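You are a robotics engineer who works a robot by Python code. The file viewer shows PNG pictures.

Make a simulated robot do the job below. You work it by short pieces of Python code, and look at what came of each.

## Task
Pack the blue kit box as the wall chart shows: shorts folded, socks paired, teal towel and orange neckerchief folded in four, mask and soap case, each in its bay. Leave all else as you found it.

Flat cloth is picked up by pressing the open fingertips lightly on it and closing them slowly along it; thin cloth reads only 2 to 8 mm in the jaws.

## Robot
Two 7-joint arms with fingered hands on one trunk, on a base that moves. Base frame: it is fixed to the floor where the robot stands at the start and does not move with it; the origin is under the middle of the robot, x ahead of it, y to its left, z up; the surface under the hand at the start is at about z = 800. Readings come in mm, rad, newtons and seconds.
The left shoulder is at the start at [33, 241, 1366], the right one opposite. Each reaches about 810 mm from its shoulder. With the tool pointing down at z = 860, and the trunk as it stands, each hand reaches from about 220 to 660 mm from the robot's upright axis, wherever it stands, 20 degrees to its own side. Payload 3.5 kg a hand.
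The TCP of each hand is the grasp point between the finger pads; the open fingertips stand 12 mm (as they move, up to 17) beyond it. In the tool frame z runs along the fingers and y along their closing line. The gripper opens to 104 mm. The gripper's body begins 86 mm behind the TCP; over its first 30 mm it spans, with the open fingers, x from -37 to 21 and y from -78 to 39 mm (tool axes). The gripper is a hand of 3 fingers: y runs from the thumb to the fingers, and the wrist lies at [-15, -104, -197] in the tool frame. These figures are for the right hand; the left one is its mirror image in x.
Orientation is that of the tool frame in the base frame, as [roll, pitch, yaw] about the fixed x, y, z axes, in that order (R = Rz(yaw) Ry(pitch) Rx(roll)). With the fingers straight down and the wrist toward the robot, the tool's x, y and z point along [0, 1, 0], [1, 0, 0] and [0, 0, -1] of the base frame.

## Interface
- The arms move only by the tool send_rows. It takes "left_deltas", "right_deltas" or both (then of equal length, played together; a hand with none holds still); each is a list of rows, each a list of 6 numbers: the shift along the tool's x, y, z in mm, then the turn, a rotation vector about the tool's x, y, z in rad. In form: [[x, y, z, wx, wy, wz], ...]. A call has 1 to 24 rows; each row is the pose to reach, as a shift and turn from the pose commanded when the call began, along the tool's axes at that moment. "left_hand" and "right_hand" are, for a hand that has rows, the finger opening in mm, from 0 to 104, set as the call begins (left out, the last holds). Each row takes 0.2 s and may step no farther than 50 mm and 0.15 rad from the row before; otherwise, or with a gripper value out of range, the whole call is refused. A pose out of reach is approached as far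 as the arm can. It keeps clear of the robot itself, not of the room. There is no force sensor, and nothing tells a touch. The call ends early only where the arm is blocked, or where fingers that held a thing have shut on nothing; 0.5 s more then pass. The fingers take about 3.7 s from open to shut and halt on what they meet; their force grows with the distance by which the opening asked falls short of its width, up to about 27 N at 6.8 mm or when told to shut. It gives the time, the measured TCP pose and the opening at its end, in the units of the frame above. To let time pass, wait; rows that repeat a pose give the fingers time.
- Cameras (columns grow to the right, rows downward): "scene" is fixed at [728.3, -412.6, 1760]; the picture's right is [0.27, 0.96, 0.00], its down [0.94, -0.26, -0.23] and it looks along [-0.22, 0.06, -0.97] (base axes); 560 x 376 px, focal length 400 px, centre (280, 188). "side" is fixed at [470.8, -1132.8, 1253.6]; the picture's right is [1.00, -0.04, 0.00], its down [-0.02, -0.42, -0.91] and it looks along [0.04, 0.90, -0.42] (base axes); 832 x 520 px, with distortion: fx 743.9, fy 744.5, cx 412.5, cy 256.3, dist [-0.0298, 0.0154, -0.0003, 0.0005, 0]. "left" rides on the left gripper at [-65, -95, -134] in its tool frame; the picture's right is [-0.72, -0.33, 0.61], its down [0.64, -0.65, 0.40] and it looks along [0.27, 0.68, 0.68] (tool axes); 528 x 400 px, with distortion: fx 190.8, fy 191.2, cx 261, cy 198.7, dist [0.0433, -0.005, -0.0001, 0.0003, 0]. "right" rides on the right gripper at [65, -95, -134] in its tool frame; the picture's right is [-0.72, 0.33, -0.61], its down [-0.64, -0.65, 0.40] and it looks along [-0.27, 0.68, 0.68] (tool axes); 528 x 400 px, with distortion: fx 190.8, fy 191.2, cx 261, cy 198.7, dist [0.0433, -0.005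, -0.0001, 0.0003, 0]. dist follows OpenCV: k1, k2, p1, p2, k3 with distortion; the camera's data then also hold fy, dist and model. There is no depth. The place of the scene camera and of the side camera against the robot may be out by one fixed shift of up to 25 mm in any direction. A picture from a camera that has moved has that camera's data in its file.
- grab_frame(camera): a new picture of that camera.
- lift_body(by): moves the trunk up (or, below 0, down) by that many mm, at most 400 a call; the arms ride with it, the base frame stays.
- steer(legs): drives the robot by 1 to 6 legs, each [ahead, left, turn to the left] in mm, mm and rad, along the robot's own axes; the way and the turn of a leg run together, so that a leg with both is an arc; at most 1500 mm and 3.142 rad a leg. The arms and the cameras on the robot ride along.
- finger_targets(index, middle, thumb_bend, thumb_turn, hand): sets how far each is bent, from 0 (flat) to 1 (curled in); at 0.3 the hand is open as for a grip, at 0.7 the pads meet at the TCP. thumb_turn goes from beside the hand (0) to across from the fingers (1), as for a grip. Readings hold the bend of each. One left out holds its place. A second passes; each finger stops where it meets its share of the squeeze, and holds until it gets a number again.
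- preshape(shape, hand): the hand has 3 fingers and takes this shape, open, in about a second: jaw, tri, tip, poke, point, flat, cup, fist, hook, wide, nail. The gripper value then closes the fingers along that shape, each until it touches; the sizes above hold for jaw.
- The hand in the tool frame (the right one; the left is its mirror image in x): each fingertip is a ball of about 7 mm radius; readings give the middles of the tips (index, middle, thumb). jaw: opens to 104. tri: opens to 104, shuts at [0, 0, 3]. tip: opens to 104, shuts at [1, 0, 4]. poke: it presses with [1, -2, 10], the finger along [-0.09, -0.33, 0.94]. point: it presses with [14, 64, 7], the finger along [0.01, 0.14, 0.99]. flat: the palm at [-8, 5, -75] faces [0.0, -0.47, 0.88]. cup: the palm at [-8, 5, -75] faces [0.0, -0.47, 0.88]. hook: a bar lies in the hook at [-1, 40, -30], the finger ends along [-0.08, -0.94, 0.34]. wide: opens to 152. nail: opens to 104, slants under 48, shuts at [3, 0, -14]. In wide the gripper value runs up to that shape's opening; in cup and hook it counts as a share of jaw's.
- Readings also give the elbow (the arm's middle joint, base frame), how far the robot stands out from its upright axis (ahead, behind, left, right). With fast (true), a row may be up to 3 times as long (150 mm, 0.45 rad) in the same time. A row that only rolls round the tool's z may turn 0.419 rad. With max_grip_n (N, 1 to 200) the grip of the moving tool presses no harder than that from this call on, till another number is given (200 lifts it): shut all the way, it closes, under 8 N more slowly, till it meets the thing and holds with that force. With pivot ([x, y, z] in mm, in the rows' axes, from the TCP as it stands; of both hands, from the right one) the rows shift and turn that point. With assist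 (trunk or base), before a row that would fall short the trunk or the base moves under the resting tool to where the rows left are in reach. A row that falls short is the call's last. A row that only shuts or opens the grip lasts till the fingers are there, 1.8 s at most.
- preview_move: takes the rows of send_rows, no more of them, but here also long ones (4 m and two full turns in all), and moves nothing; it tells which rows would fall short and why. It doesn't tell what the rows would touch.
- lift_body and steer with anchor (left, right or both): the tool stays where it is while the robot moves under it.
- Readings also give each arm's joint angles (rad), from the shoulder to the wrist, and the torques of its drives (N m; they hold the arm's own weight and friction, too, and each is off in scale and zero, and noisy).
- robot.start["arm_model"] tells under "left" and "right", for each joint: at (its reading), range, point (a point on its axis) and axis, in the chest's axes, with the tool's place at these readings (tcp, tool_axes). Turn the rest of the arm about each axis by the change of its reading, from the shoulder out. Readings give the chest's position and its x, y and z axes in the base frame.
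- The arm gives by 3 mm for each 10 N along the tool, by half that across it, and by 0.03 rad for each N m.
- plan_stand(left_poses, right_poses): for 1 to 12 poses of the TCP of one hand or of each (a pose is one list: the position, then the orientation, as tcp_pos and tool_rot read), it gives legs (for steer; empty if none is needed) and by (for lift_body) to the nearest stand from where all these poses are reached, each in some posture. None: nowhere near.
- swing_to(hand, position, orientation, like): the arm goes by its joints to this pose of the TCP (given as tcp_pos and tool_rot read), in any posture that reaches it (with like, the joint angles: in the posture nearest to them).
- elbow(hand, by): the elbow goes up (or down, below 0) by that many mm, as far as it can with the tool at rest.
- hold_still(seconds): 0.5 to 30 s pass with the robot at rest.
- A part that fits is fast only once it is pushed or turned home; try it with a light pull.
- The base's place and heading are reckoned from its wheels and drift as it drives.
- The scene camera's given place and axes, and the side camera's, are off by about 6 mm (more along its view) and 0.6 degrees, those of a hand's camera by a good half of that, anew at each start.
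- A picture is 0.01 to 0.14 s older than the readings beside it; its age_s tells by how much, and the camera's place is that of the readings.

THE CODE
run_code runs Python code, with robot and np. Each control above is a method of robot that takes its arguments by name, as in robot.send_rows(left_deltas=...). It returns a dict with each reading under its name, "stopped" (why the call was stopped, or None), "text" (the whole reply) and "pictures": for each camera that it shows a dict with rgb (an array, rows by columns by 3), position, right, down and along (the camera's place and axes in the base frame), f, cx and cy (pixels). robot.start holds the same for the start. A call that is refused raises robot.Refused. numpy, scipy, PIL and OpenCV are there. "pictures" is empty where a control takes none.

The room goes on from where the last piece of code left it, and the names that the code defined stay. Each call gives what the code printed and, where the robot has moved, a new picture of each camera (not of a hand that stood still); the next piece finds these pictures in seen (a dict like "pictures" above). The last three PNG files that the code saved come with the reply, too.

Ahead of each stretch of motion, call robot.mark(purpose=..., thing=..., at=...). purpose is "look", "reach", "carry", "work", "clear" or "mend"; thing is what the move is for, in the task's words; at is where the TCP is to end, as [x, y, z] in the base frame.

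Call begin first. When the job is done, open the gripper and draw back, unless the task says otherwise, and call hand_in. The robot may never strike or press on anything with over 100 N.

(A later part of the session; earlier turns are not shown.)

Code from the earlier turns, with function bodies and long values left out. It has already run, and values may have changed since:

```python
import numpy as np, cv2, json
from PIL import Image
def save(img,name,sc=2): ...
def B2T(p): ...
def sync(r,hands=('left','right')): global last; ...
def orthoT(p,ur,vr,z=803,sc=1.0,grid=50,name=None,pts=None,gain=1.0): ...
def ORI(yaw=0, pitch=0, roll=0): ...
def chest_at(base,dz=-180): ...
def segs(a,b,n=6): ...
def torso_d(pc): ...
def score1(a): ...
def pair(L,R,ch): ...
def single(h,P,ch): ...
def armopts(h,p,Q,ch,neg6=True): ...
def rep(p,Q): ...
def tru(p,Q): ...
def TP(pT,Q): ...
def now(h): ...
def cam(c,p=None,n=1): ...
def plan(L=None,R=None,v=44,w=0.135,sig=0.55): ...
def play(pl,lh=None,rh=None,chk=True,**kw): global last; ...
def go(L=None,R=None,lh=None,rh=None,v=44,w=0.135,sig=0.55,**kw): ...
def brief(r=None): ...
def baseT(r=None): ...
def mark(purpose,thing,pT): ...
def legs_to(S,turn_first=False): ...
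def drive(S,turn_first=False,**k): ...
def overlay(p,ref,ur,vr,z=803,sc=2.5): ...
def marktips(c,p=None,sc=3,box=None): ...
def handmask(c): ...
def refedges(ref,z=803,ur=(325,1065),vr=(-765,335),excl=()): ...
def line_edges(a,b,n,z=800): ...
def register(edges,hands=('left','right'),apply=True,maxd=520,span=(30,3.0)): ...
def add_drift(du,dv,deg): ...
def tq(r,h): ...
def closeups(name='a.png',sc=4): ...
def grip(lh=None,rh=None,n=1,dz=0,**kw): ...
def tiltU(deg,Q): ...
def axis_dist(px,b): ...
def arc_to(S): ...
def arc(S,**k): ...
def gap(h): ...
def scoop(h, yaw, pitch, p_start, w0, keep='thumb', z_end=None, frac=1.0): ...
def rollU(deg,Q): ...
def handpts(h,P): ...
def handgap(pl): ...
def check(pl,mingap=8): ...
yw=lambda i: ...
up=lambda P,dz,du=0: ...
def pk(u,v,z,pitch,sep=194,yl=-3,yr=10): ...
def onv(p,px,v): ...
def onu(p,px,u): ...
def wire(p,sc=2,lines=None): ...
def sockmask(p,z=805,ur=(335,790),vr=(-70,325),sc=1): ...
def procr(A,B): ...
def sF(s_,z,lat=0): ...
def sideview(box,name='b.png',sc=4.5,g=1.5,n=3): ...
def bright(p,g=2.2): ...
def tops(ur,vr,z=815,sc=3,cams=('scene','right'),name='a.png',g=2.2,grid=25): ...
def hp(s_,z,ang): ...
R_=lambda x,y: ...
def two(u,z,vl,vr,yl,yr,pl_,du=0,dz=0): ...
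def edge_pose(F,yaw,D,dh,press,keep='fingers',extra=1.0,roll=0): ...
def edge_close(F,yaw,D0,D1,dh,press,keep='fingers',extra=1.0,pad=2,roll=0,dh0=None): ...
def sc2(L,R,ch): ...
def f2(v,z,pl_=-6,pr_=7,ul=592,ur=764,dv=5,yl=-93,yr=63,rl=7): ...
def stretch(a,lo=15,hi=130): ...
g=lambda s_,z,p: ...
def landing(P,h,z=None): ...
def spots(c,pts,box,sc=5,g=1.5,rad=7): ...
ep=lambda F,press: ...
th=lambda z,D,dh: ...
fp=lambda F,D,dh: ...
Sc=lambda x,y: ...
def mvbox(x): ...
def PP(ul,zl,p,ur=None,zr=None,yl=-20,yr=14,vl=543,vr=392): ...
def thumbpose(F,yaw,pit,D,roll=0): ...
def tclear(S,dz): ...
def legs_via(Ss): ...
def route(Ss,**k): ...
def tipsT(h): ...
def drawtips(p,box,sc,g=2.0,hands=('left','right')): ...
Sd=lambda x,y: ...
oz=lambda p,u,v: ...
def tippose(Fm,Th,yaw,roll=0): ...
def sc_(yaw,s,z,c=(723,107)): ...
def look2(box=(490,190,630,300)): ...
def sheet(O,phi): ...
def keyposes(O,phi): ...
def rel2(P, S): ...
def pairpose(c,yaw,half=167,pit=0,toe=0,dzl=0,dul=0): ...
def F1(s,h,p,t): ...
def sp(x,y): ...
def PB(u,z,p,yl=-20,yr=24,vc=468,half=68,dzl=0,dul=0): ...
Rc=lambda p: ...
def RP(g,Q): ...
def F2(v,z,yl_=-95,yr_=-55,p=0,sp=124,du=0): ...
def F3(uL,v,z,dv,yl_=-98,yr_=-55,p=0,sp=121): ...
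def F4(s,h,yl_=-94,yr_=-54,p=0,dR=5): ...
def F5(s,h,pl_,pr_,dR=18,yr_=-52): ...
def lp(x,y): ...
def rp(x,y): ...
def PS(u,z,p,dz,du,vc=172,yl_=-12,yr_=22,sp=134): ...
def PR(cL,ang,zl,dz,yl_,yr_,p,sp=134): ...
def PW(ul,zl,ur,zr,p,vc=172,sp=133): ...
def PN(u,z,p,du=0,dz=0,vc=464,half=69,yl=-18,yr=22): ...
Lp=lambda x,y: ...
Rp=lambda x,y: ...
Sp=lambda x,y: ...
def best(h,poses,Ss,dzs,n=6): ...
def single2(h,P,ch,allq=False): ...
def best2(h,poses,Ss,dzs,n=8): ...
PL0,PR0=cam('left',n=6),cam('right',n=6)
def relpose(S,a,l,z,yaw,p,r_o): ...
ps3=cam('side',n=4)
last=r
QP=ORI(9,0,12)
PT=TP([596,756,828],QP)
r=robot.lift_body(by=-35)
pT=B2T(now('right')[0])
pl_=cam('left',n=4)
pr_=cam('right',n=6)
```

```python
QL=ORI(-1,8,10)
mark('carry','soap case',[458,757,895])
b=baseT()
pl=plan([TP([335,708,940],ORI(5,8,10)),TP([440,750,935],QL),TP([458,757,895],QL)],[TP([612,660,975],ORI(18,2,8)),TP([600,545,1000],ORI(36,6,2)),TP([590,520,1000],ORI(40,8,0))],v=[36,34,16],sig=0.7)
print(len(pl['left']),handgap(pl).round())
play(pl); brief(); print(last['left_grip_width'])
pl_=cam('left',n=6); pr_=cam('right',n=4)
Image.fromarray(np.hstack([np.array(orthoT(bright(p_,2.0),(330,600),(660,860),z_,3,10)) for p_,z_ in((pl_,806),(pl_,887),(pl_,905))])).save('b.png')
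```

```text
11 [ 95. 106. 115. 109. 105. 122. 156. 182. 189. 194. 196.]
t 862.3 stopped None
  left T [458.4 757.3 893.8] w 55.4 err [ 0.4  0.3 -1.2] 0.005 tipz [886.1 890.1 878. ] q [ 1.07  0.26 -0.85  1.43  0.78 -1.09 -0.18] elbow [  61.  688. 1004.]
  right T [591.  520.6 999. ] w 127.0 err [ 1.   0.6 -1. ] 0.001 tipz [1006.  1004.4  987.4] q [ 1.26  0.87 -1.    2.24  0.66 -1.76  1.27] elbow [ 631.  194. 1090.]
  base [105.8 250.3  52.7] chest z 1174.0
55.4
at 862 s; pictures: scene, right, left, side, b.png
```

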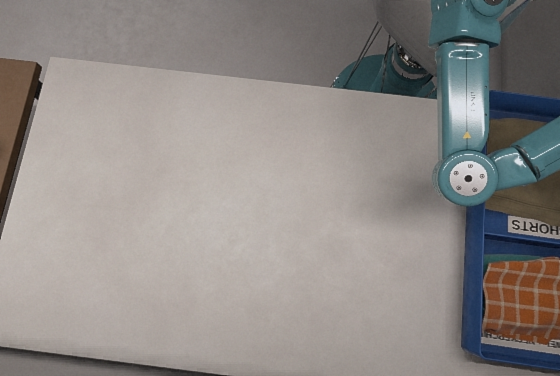

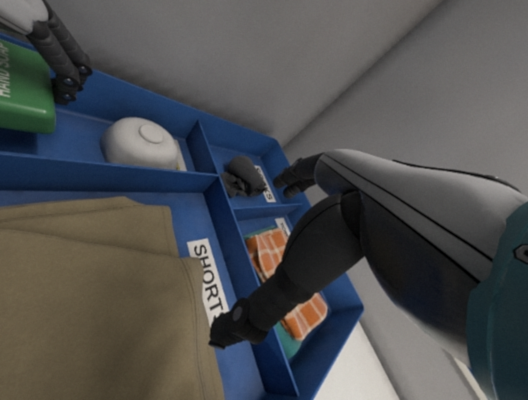

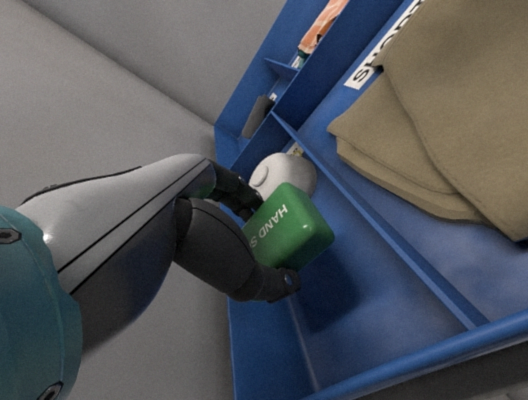

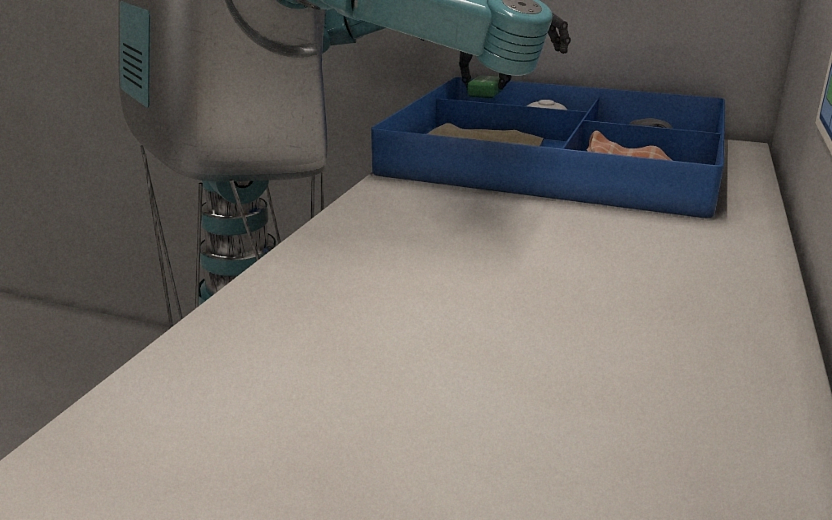

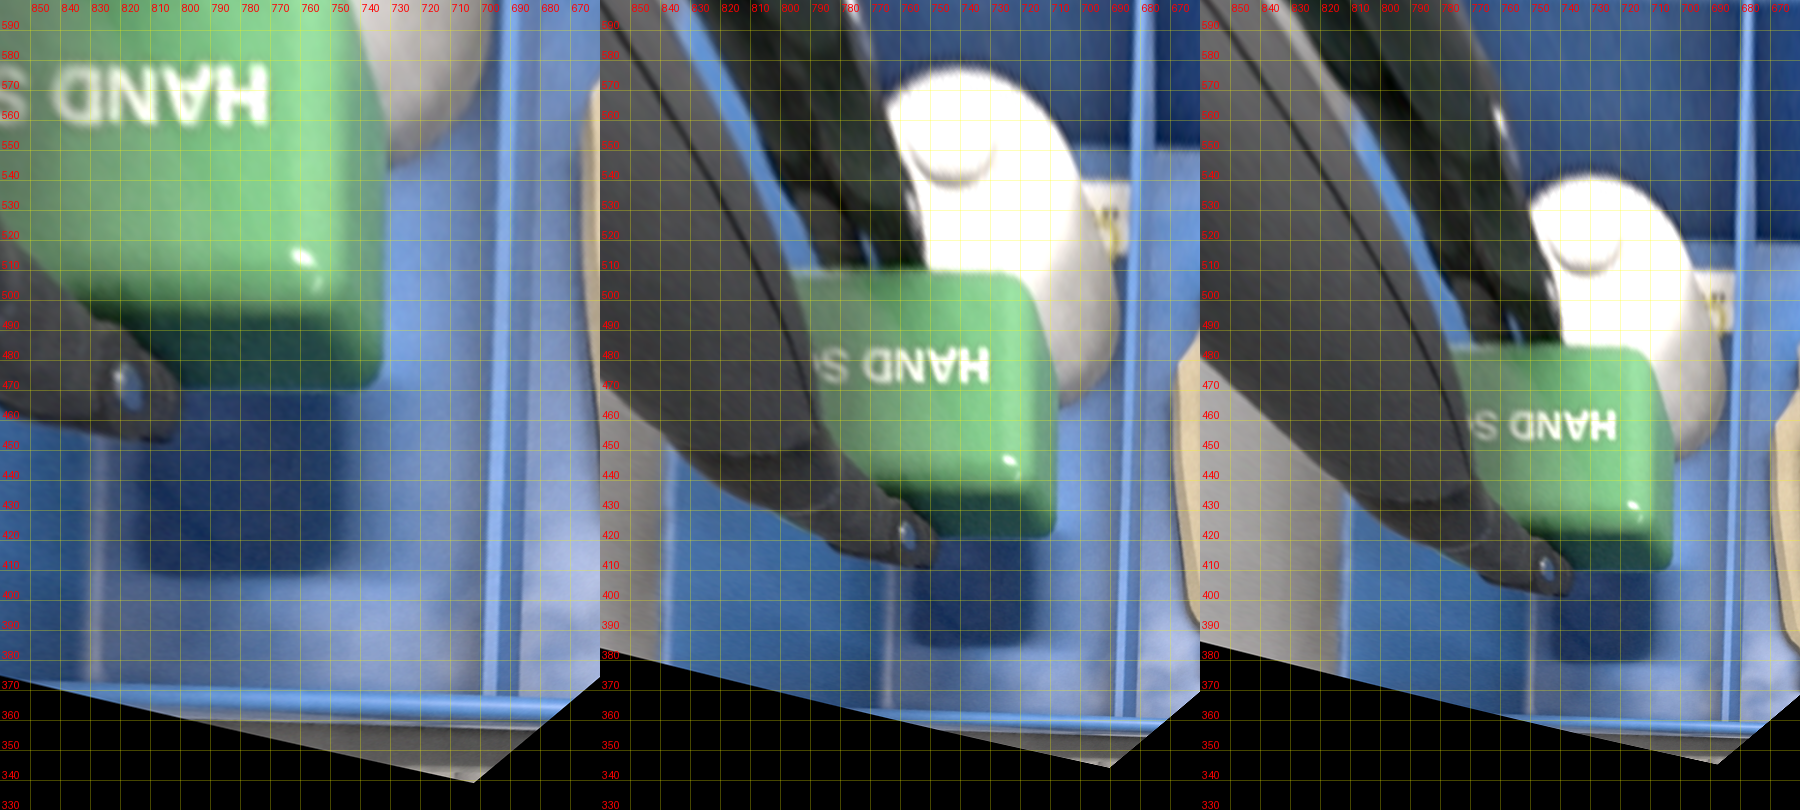

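```python
mark('carry','soap case',[458,760,826])
go(L=[TP([458,759.5,850],QL),TP([458,759.5,826.5],QL)],v=[14,7]); brief(); print(last['left_grip_width'])
mark('clear','soap case',[452,752,925])
grip(lh=78,n=1); print(last['left_grip_width'])
if last['left_grip_width']>70:
    go(L=[TP([458,758,865],QL),TP([450,745,930],ORI(2,8,8))],v=[14,26]); brief()
pl_=cam('left',n=6); pr_=cam('right',n=6)
save(bright(pl_,1.7)['rgb'],'a.png',2.4); save(bright(pr_,1.7)['rgb'],'c.png',2.4)
```

```text
t 864.1 stopped None
  left T [457.9 759.4 825.8] w 55.4 err [-0.1 -0.1 -0.7] 0.004 tipz [818.1 822.2 810. ] q [ 0.98  0.24 -0.88  1.31  0.75 -0.93 -0.25] elbow [ 57. 672. 981.]
  right T [591.  520.6 999. ] w 127.0 err [ 1.   0.6 -1. ] 0.002 tipz [1005.9 1004.2  987.6] q [ 1.26  0.87 -1.    2.24  0.66 -1.76  1.27] elbow [ 631.  194. 1090.]
  base [105.8 250.3  52.7] chest z 1174.1
55.4
78.1
t 867.2 stopped None
  left T [450.1 745.4 928.6] w 78.4 err [ 0.1  0.4 -1.4] 0.004 tipz [923.8 925.2 912. ] q [ 1.09  0.27 -0.81  1.54  0.76 -1.21 -0.06] elbow [  60.  692. 1010.]
  right T [591.  520.6 998.9] w 127.0 err [ 1.   0.6 -1.1] 0.002 tipz [1005.8 1004.1  987.5] q [ 1.26  0.87 -1.    2.24  0.66 -1.76  1.27] elbow [ 631.  194. 1090.]
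  base [105.8 250.3  52.7] chest z 1174.1
at 867 s; pictures: scene, left, side, a.png, c.png
```

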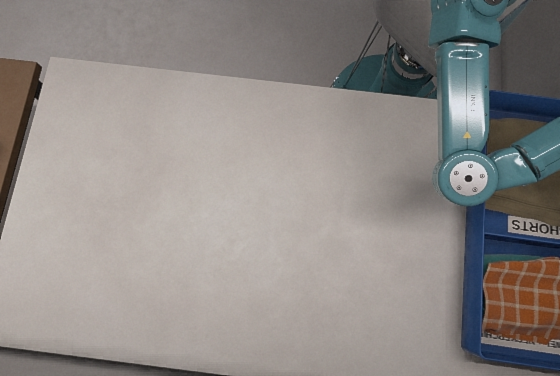

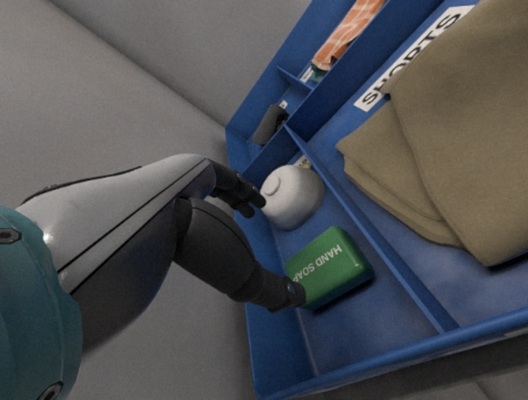

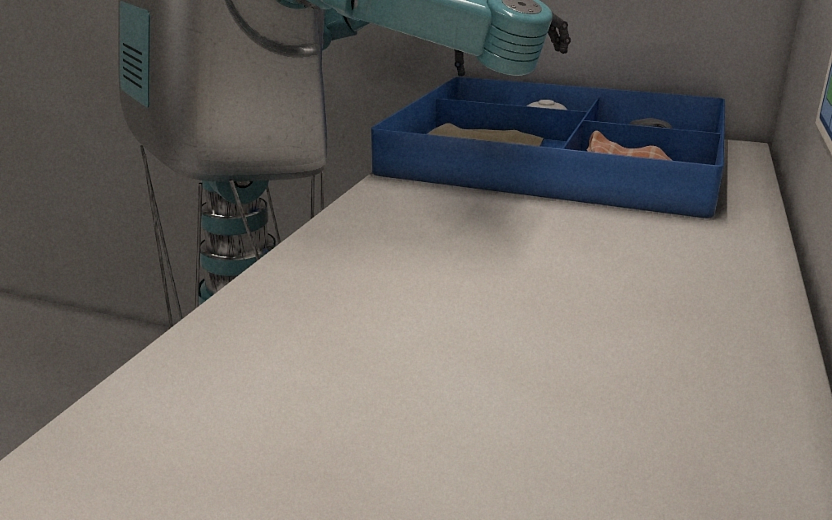

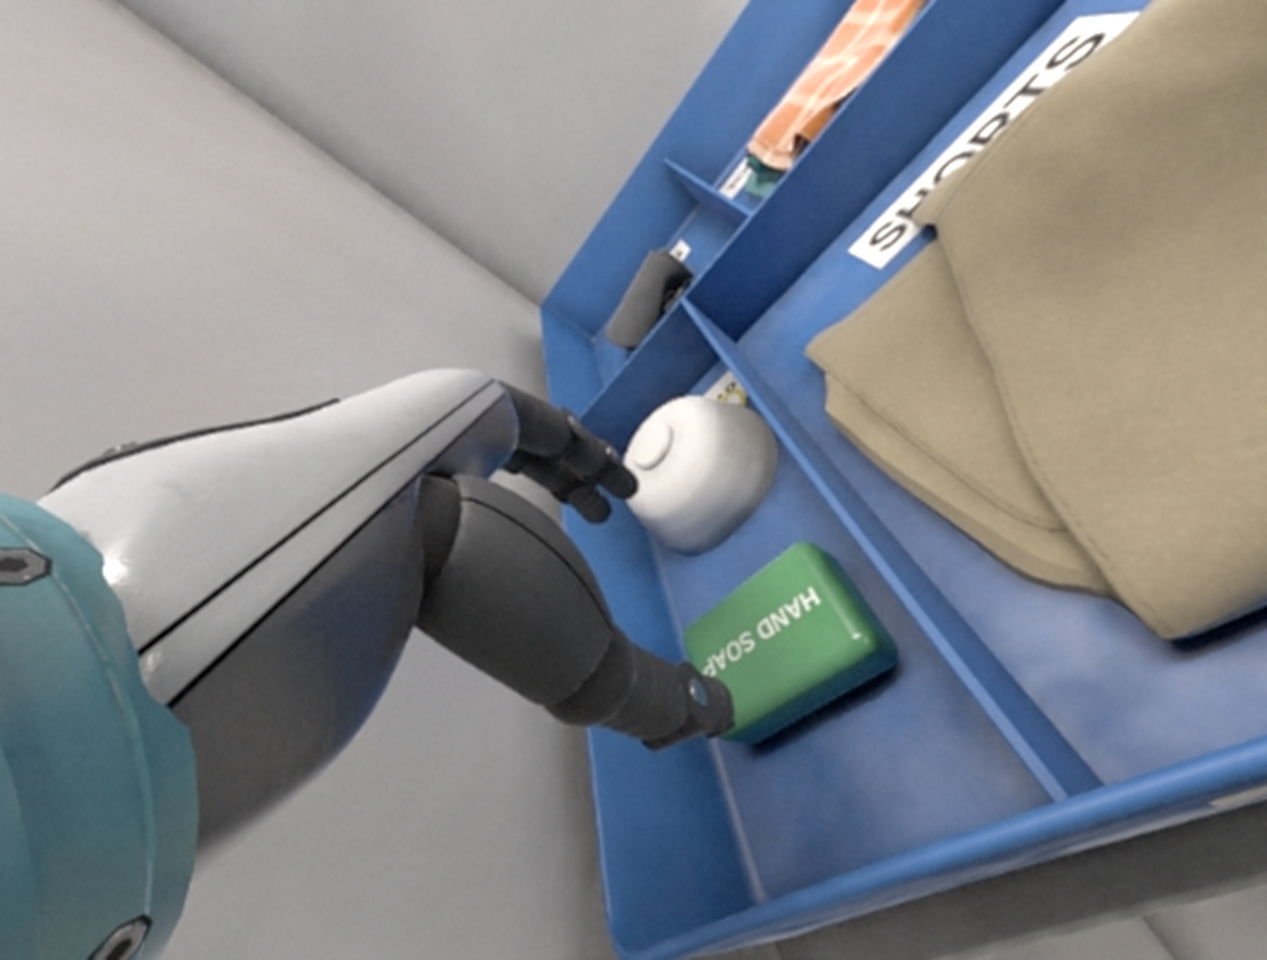

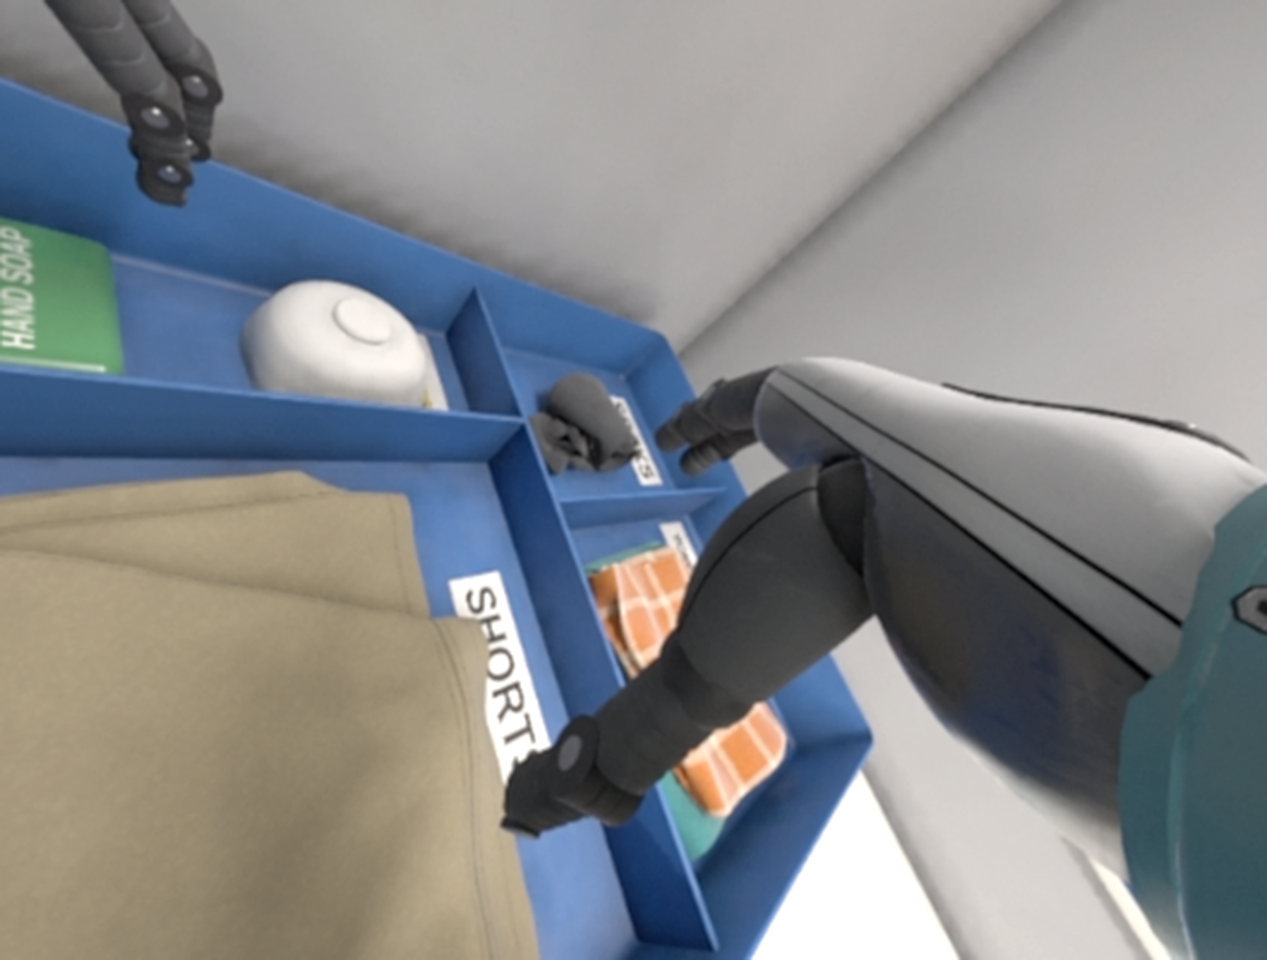

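```python
pr8=cam('right',n=10)
save(np.hstack([bright(pr8,2.2)['rgb'][140:215,205:285],bright(PL0,2.2)['rgb'][205:290,275:355][5:80]]),'a.png',10)
Image.fromarray(np.hstack([np.array(orthoT(bright(p_,1.7),(340,720),(330,720),815,2,20)) for p_ in(pr8,pl_)])).save('b.png')
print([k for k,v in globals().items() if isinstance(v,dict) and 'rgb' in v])
import os; print([f for f in os.listdir('.') if f.endswith('.png')])
```

```text
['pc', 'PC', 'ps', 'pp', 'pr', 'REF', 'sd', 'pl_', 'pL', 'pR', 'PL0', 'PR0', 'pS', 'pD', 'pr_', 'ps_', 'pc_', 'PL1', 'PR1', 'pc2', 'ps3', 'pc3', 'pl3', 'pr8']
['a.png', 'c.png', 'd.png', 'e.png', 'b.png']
at 867 s; pictures: a.png, b.png
```

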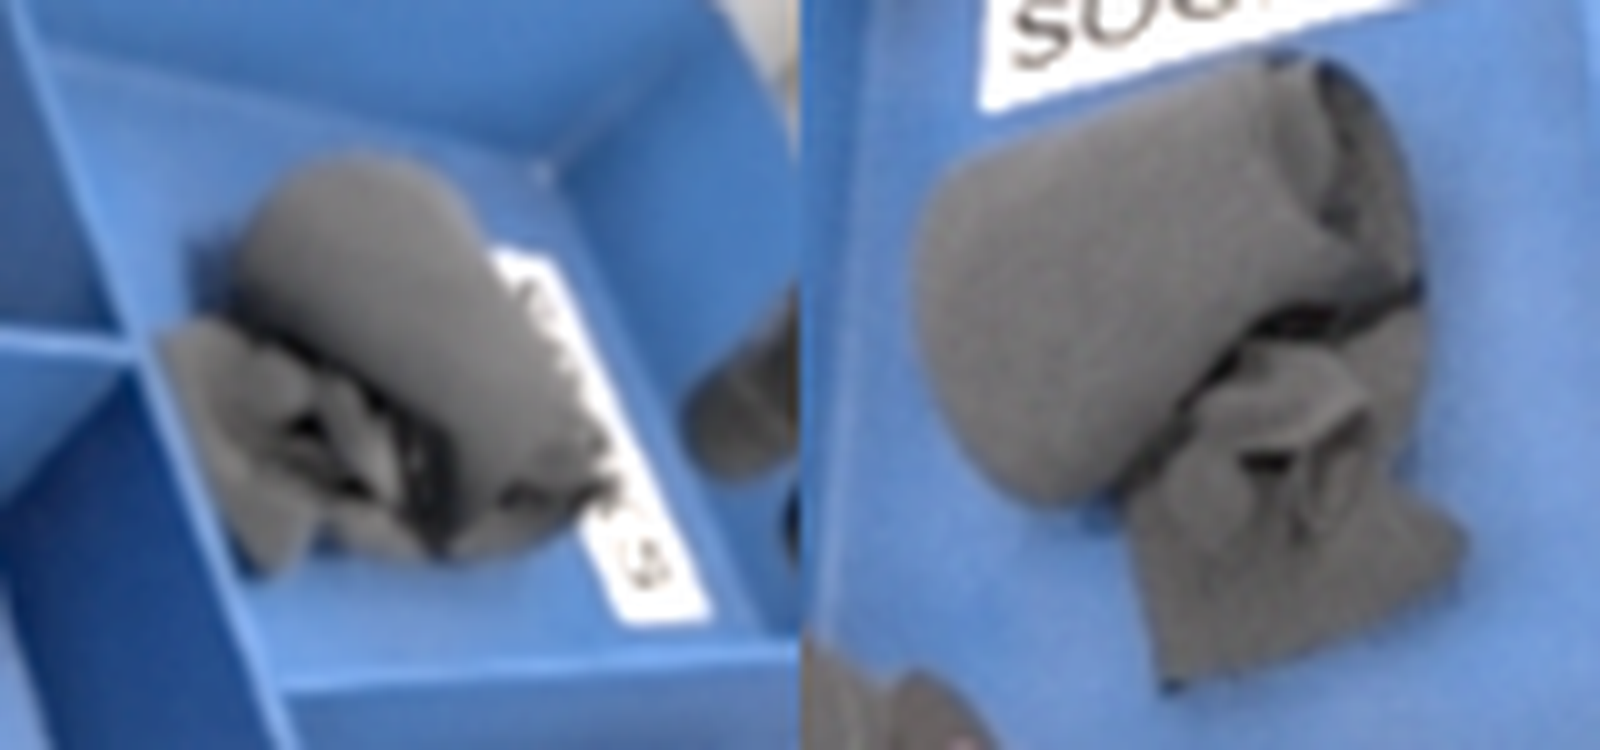

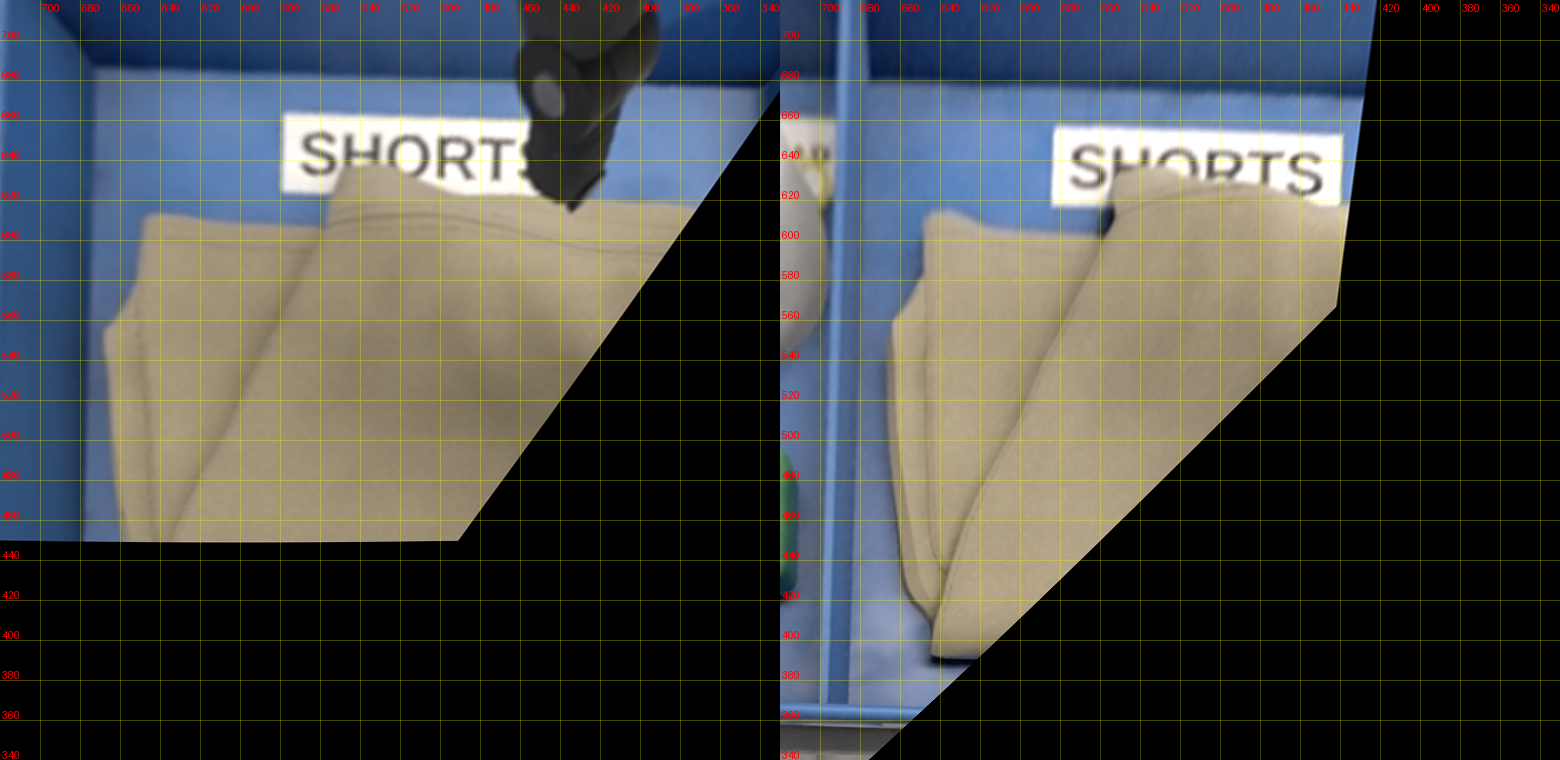

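```python
mark('clear','blue kit box',[300,545,1030])
r=robot.lift_body(by=100); sync(r)
r=robot.steer(legs=[[-250,0,0]]); sync(r); brief(r)
sideview((350,40,780,260),'b.png',sc=3,g=1.5,n=4)
save(bright(cam('right',n=4),1.7)['rgb'],'a.png',2.4)
pcF=cam('scene',n=4); psF=cam('side',n=4)
print(np.abs(psF['rgb'][70:220,365:735].astype(float)-ps3['rgb'][70:220,365:735]).mean())
```

```text
t 871.1 stopped None
  left T [ 300.7  548.1 1029. ] w 78.4 err [0. 0. 0.] 0.0 tipz [1024.  1025.5 1012.5] q [ 1.03  0.19 -0.74  1.39  0.75 -1.2  -0.18] elbow [ -84.  466. 1114.]
  right T [ 441.1  322.4 1098.6] w 127.0 err [0. 0. 0.] 0.0 tipz [1105.6 1104.  1087. ] q [ 0.94  0.65 -0.66  2.13  0.46 -1.86  0.97] elbow [ 432.    8. 1125.]
  base [-43.1  55.4  52.6] chest z 1274.0
14.894342342342343
at 871 s; pictures: scene, right, left, side, b.png, a.png
```

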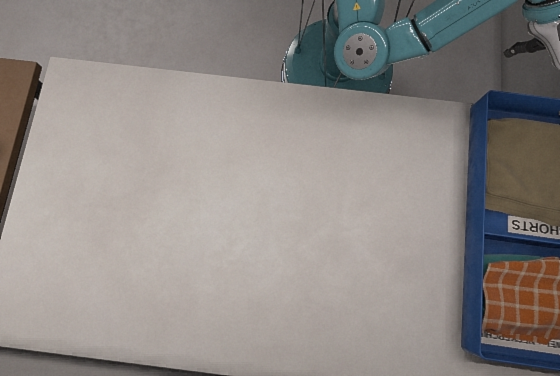

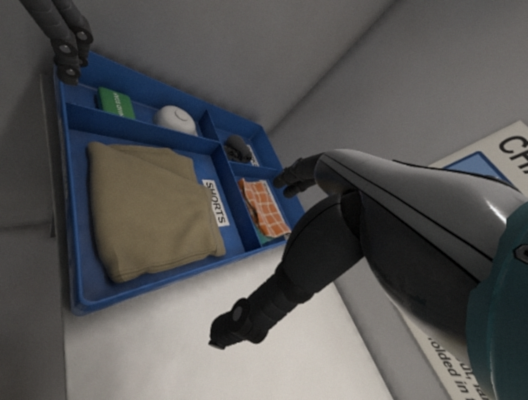

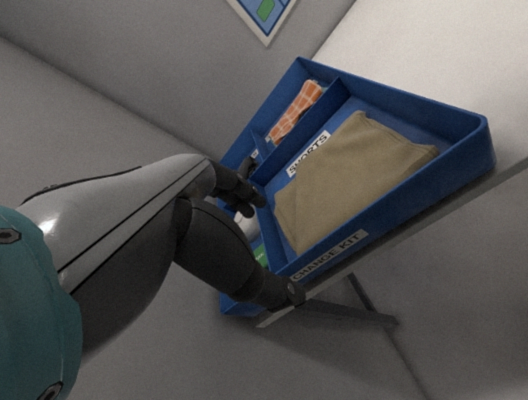

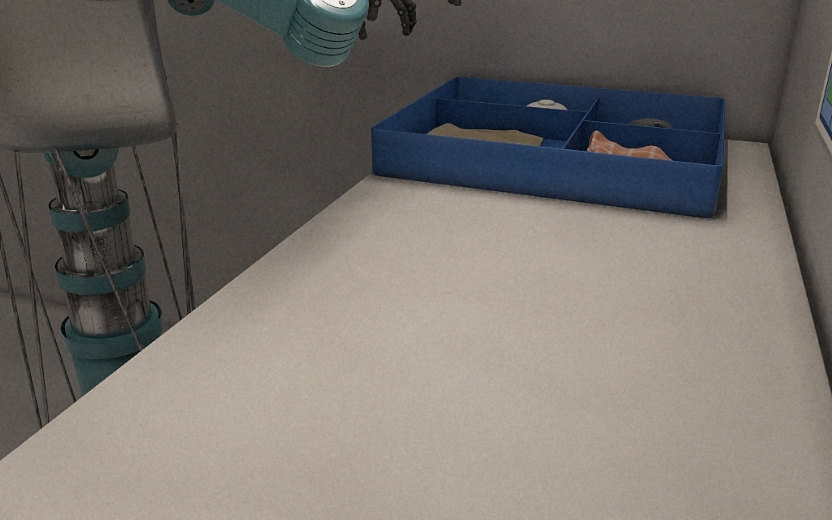

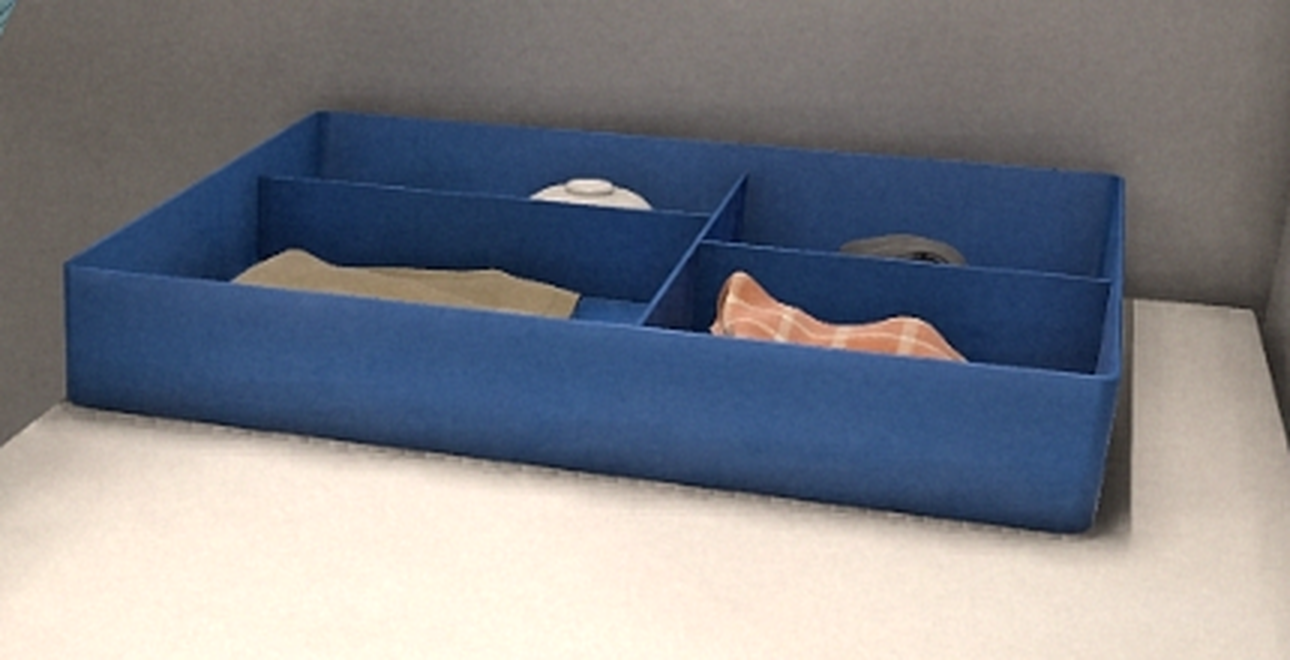

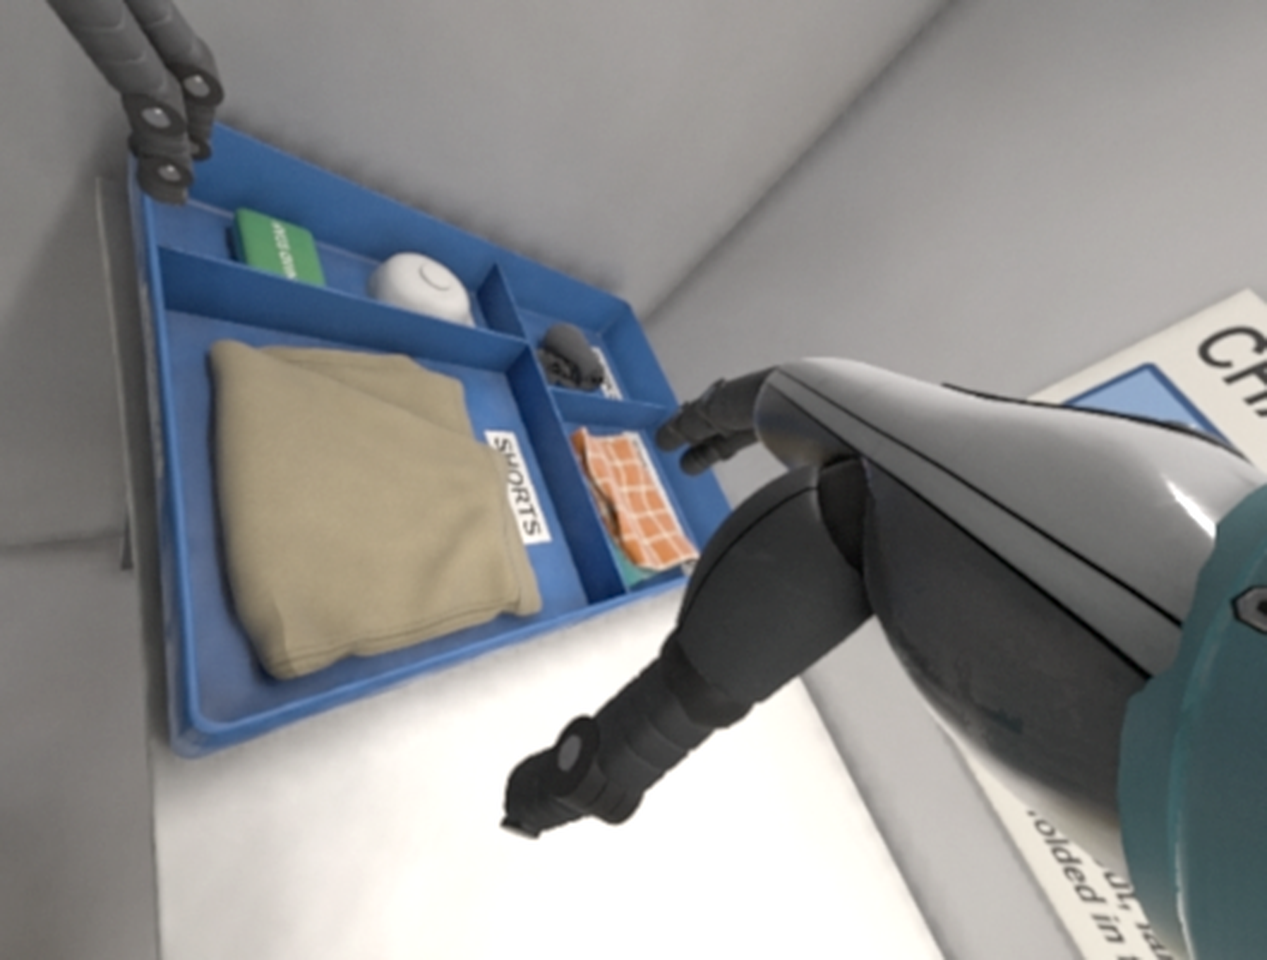

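Request:
hand_in()

```text
Handed in.
```

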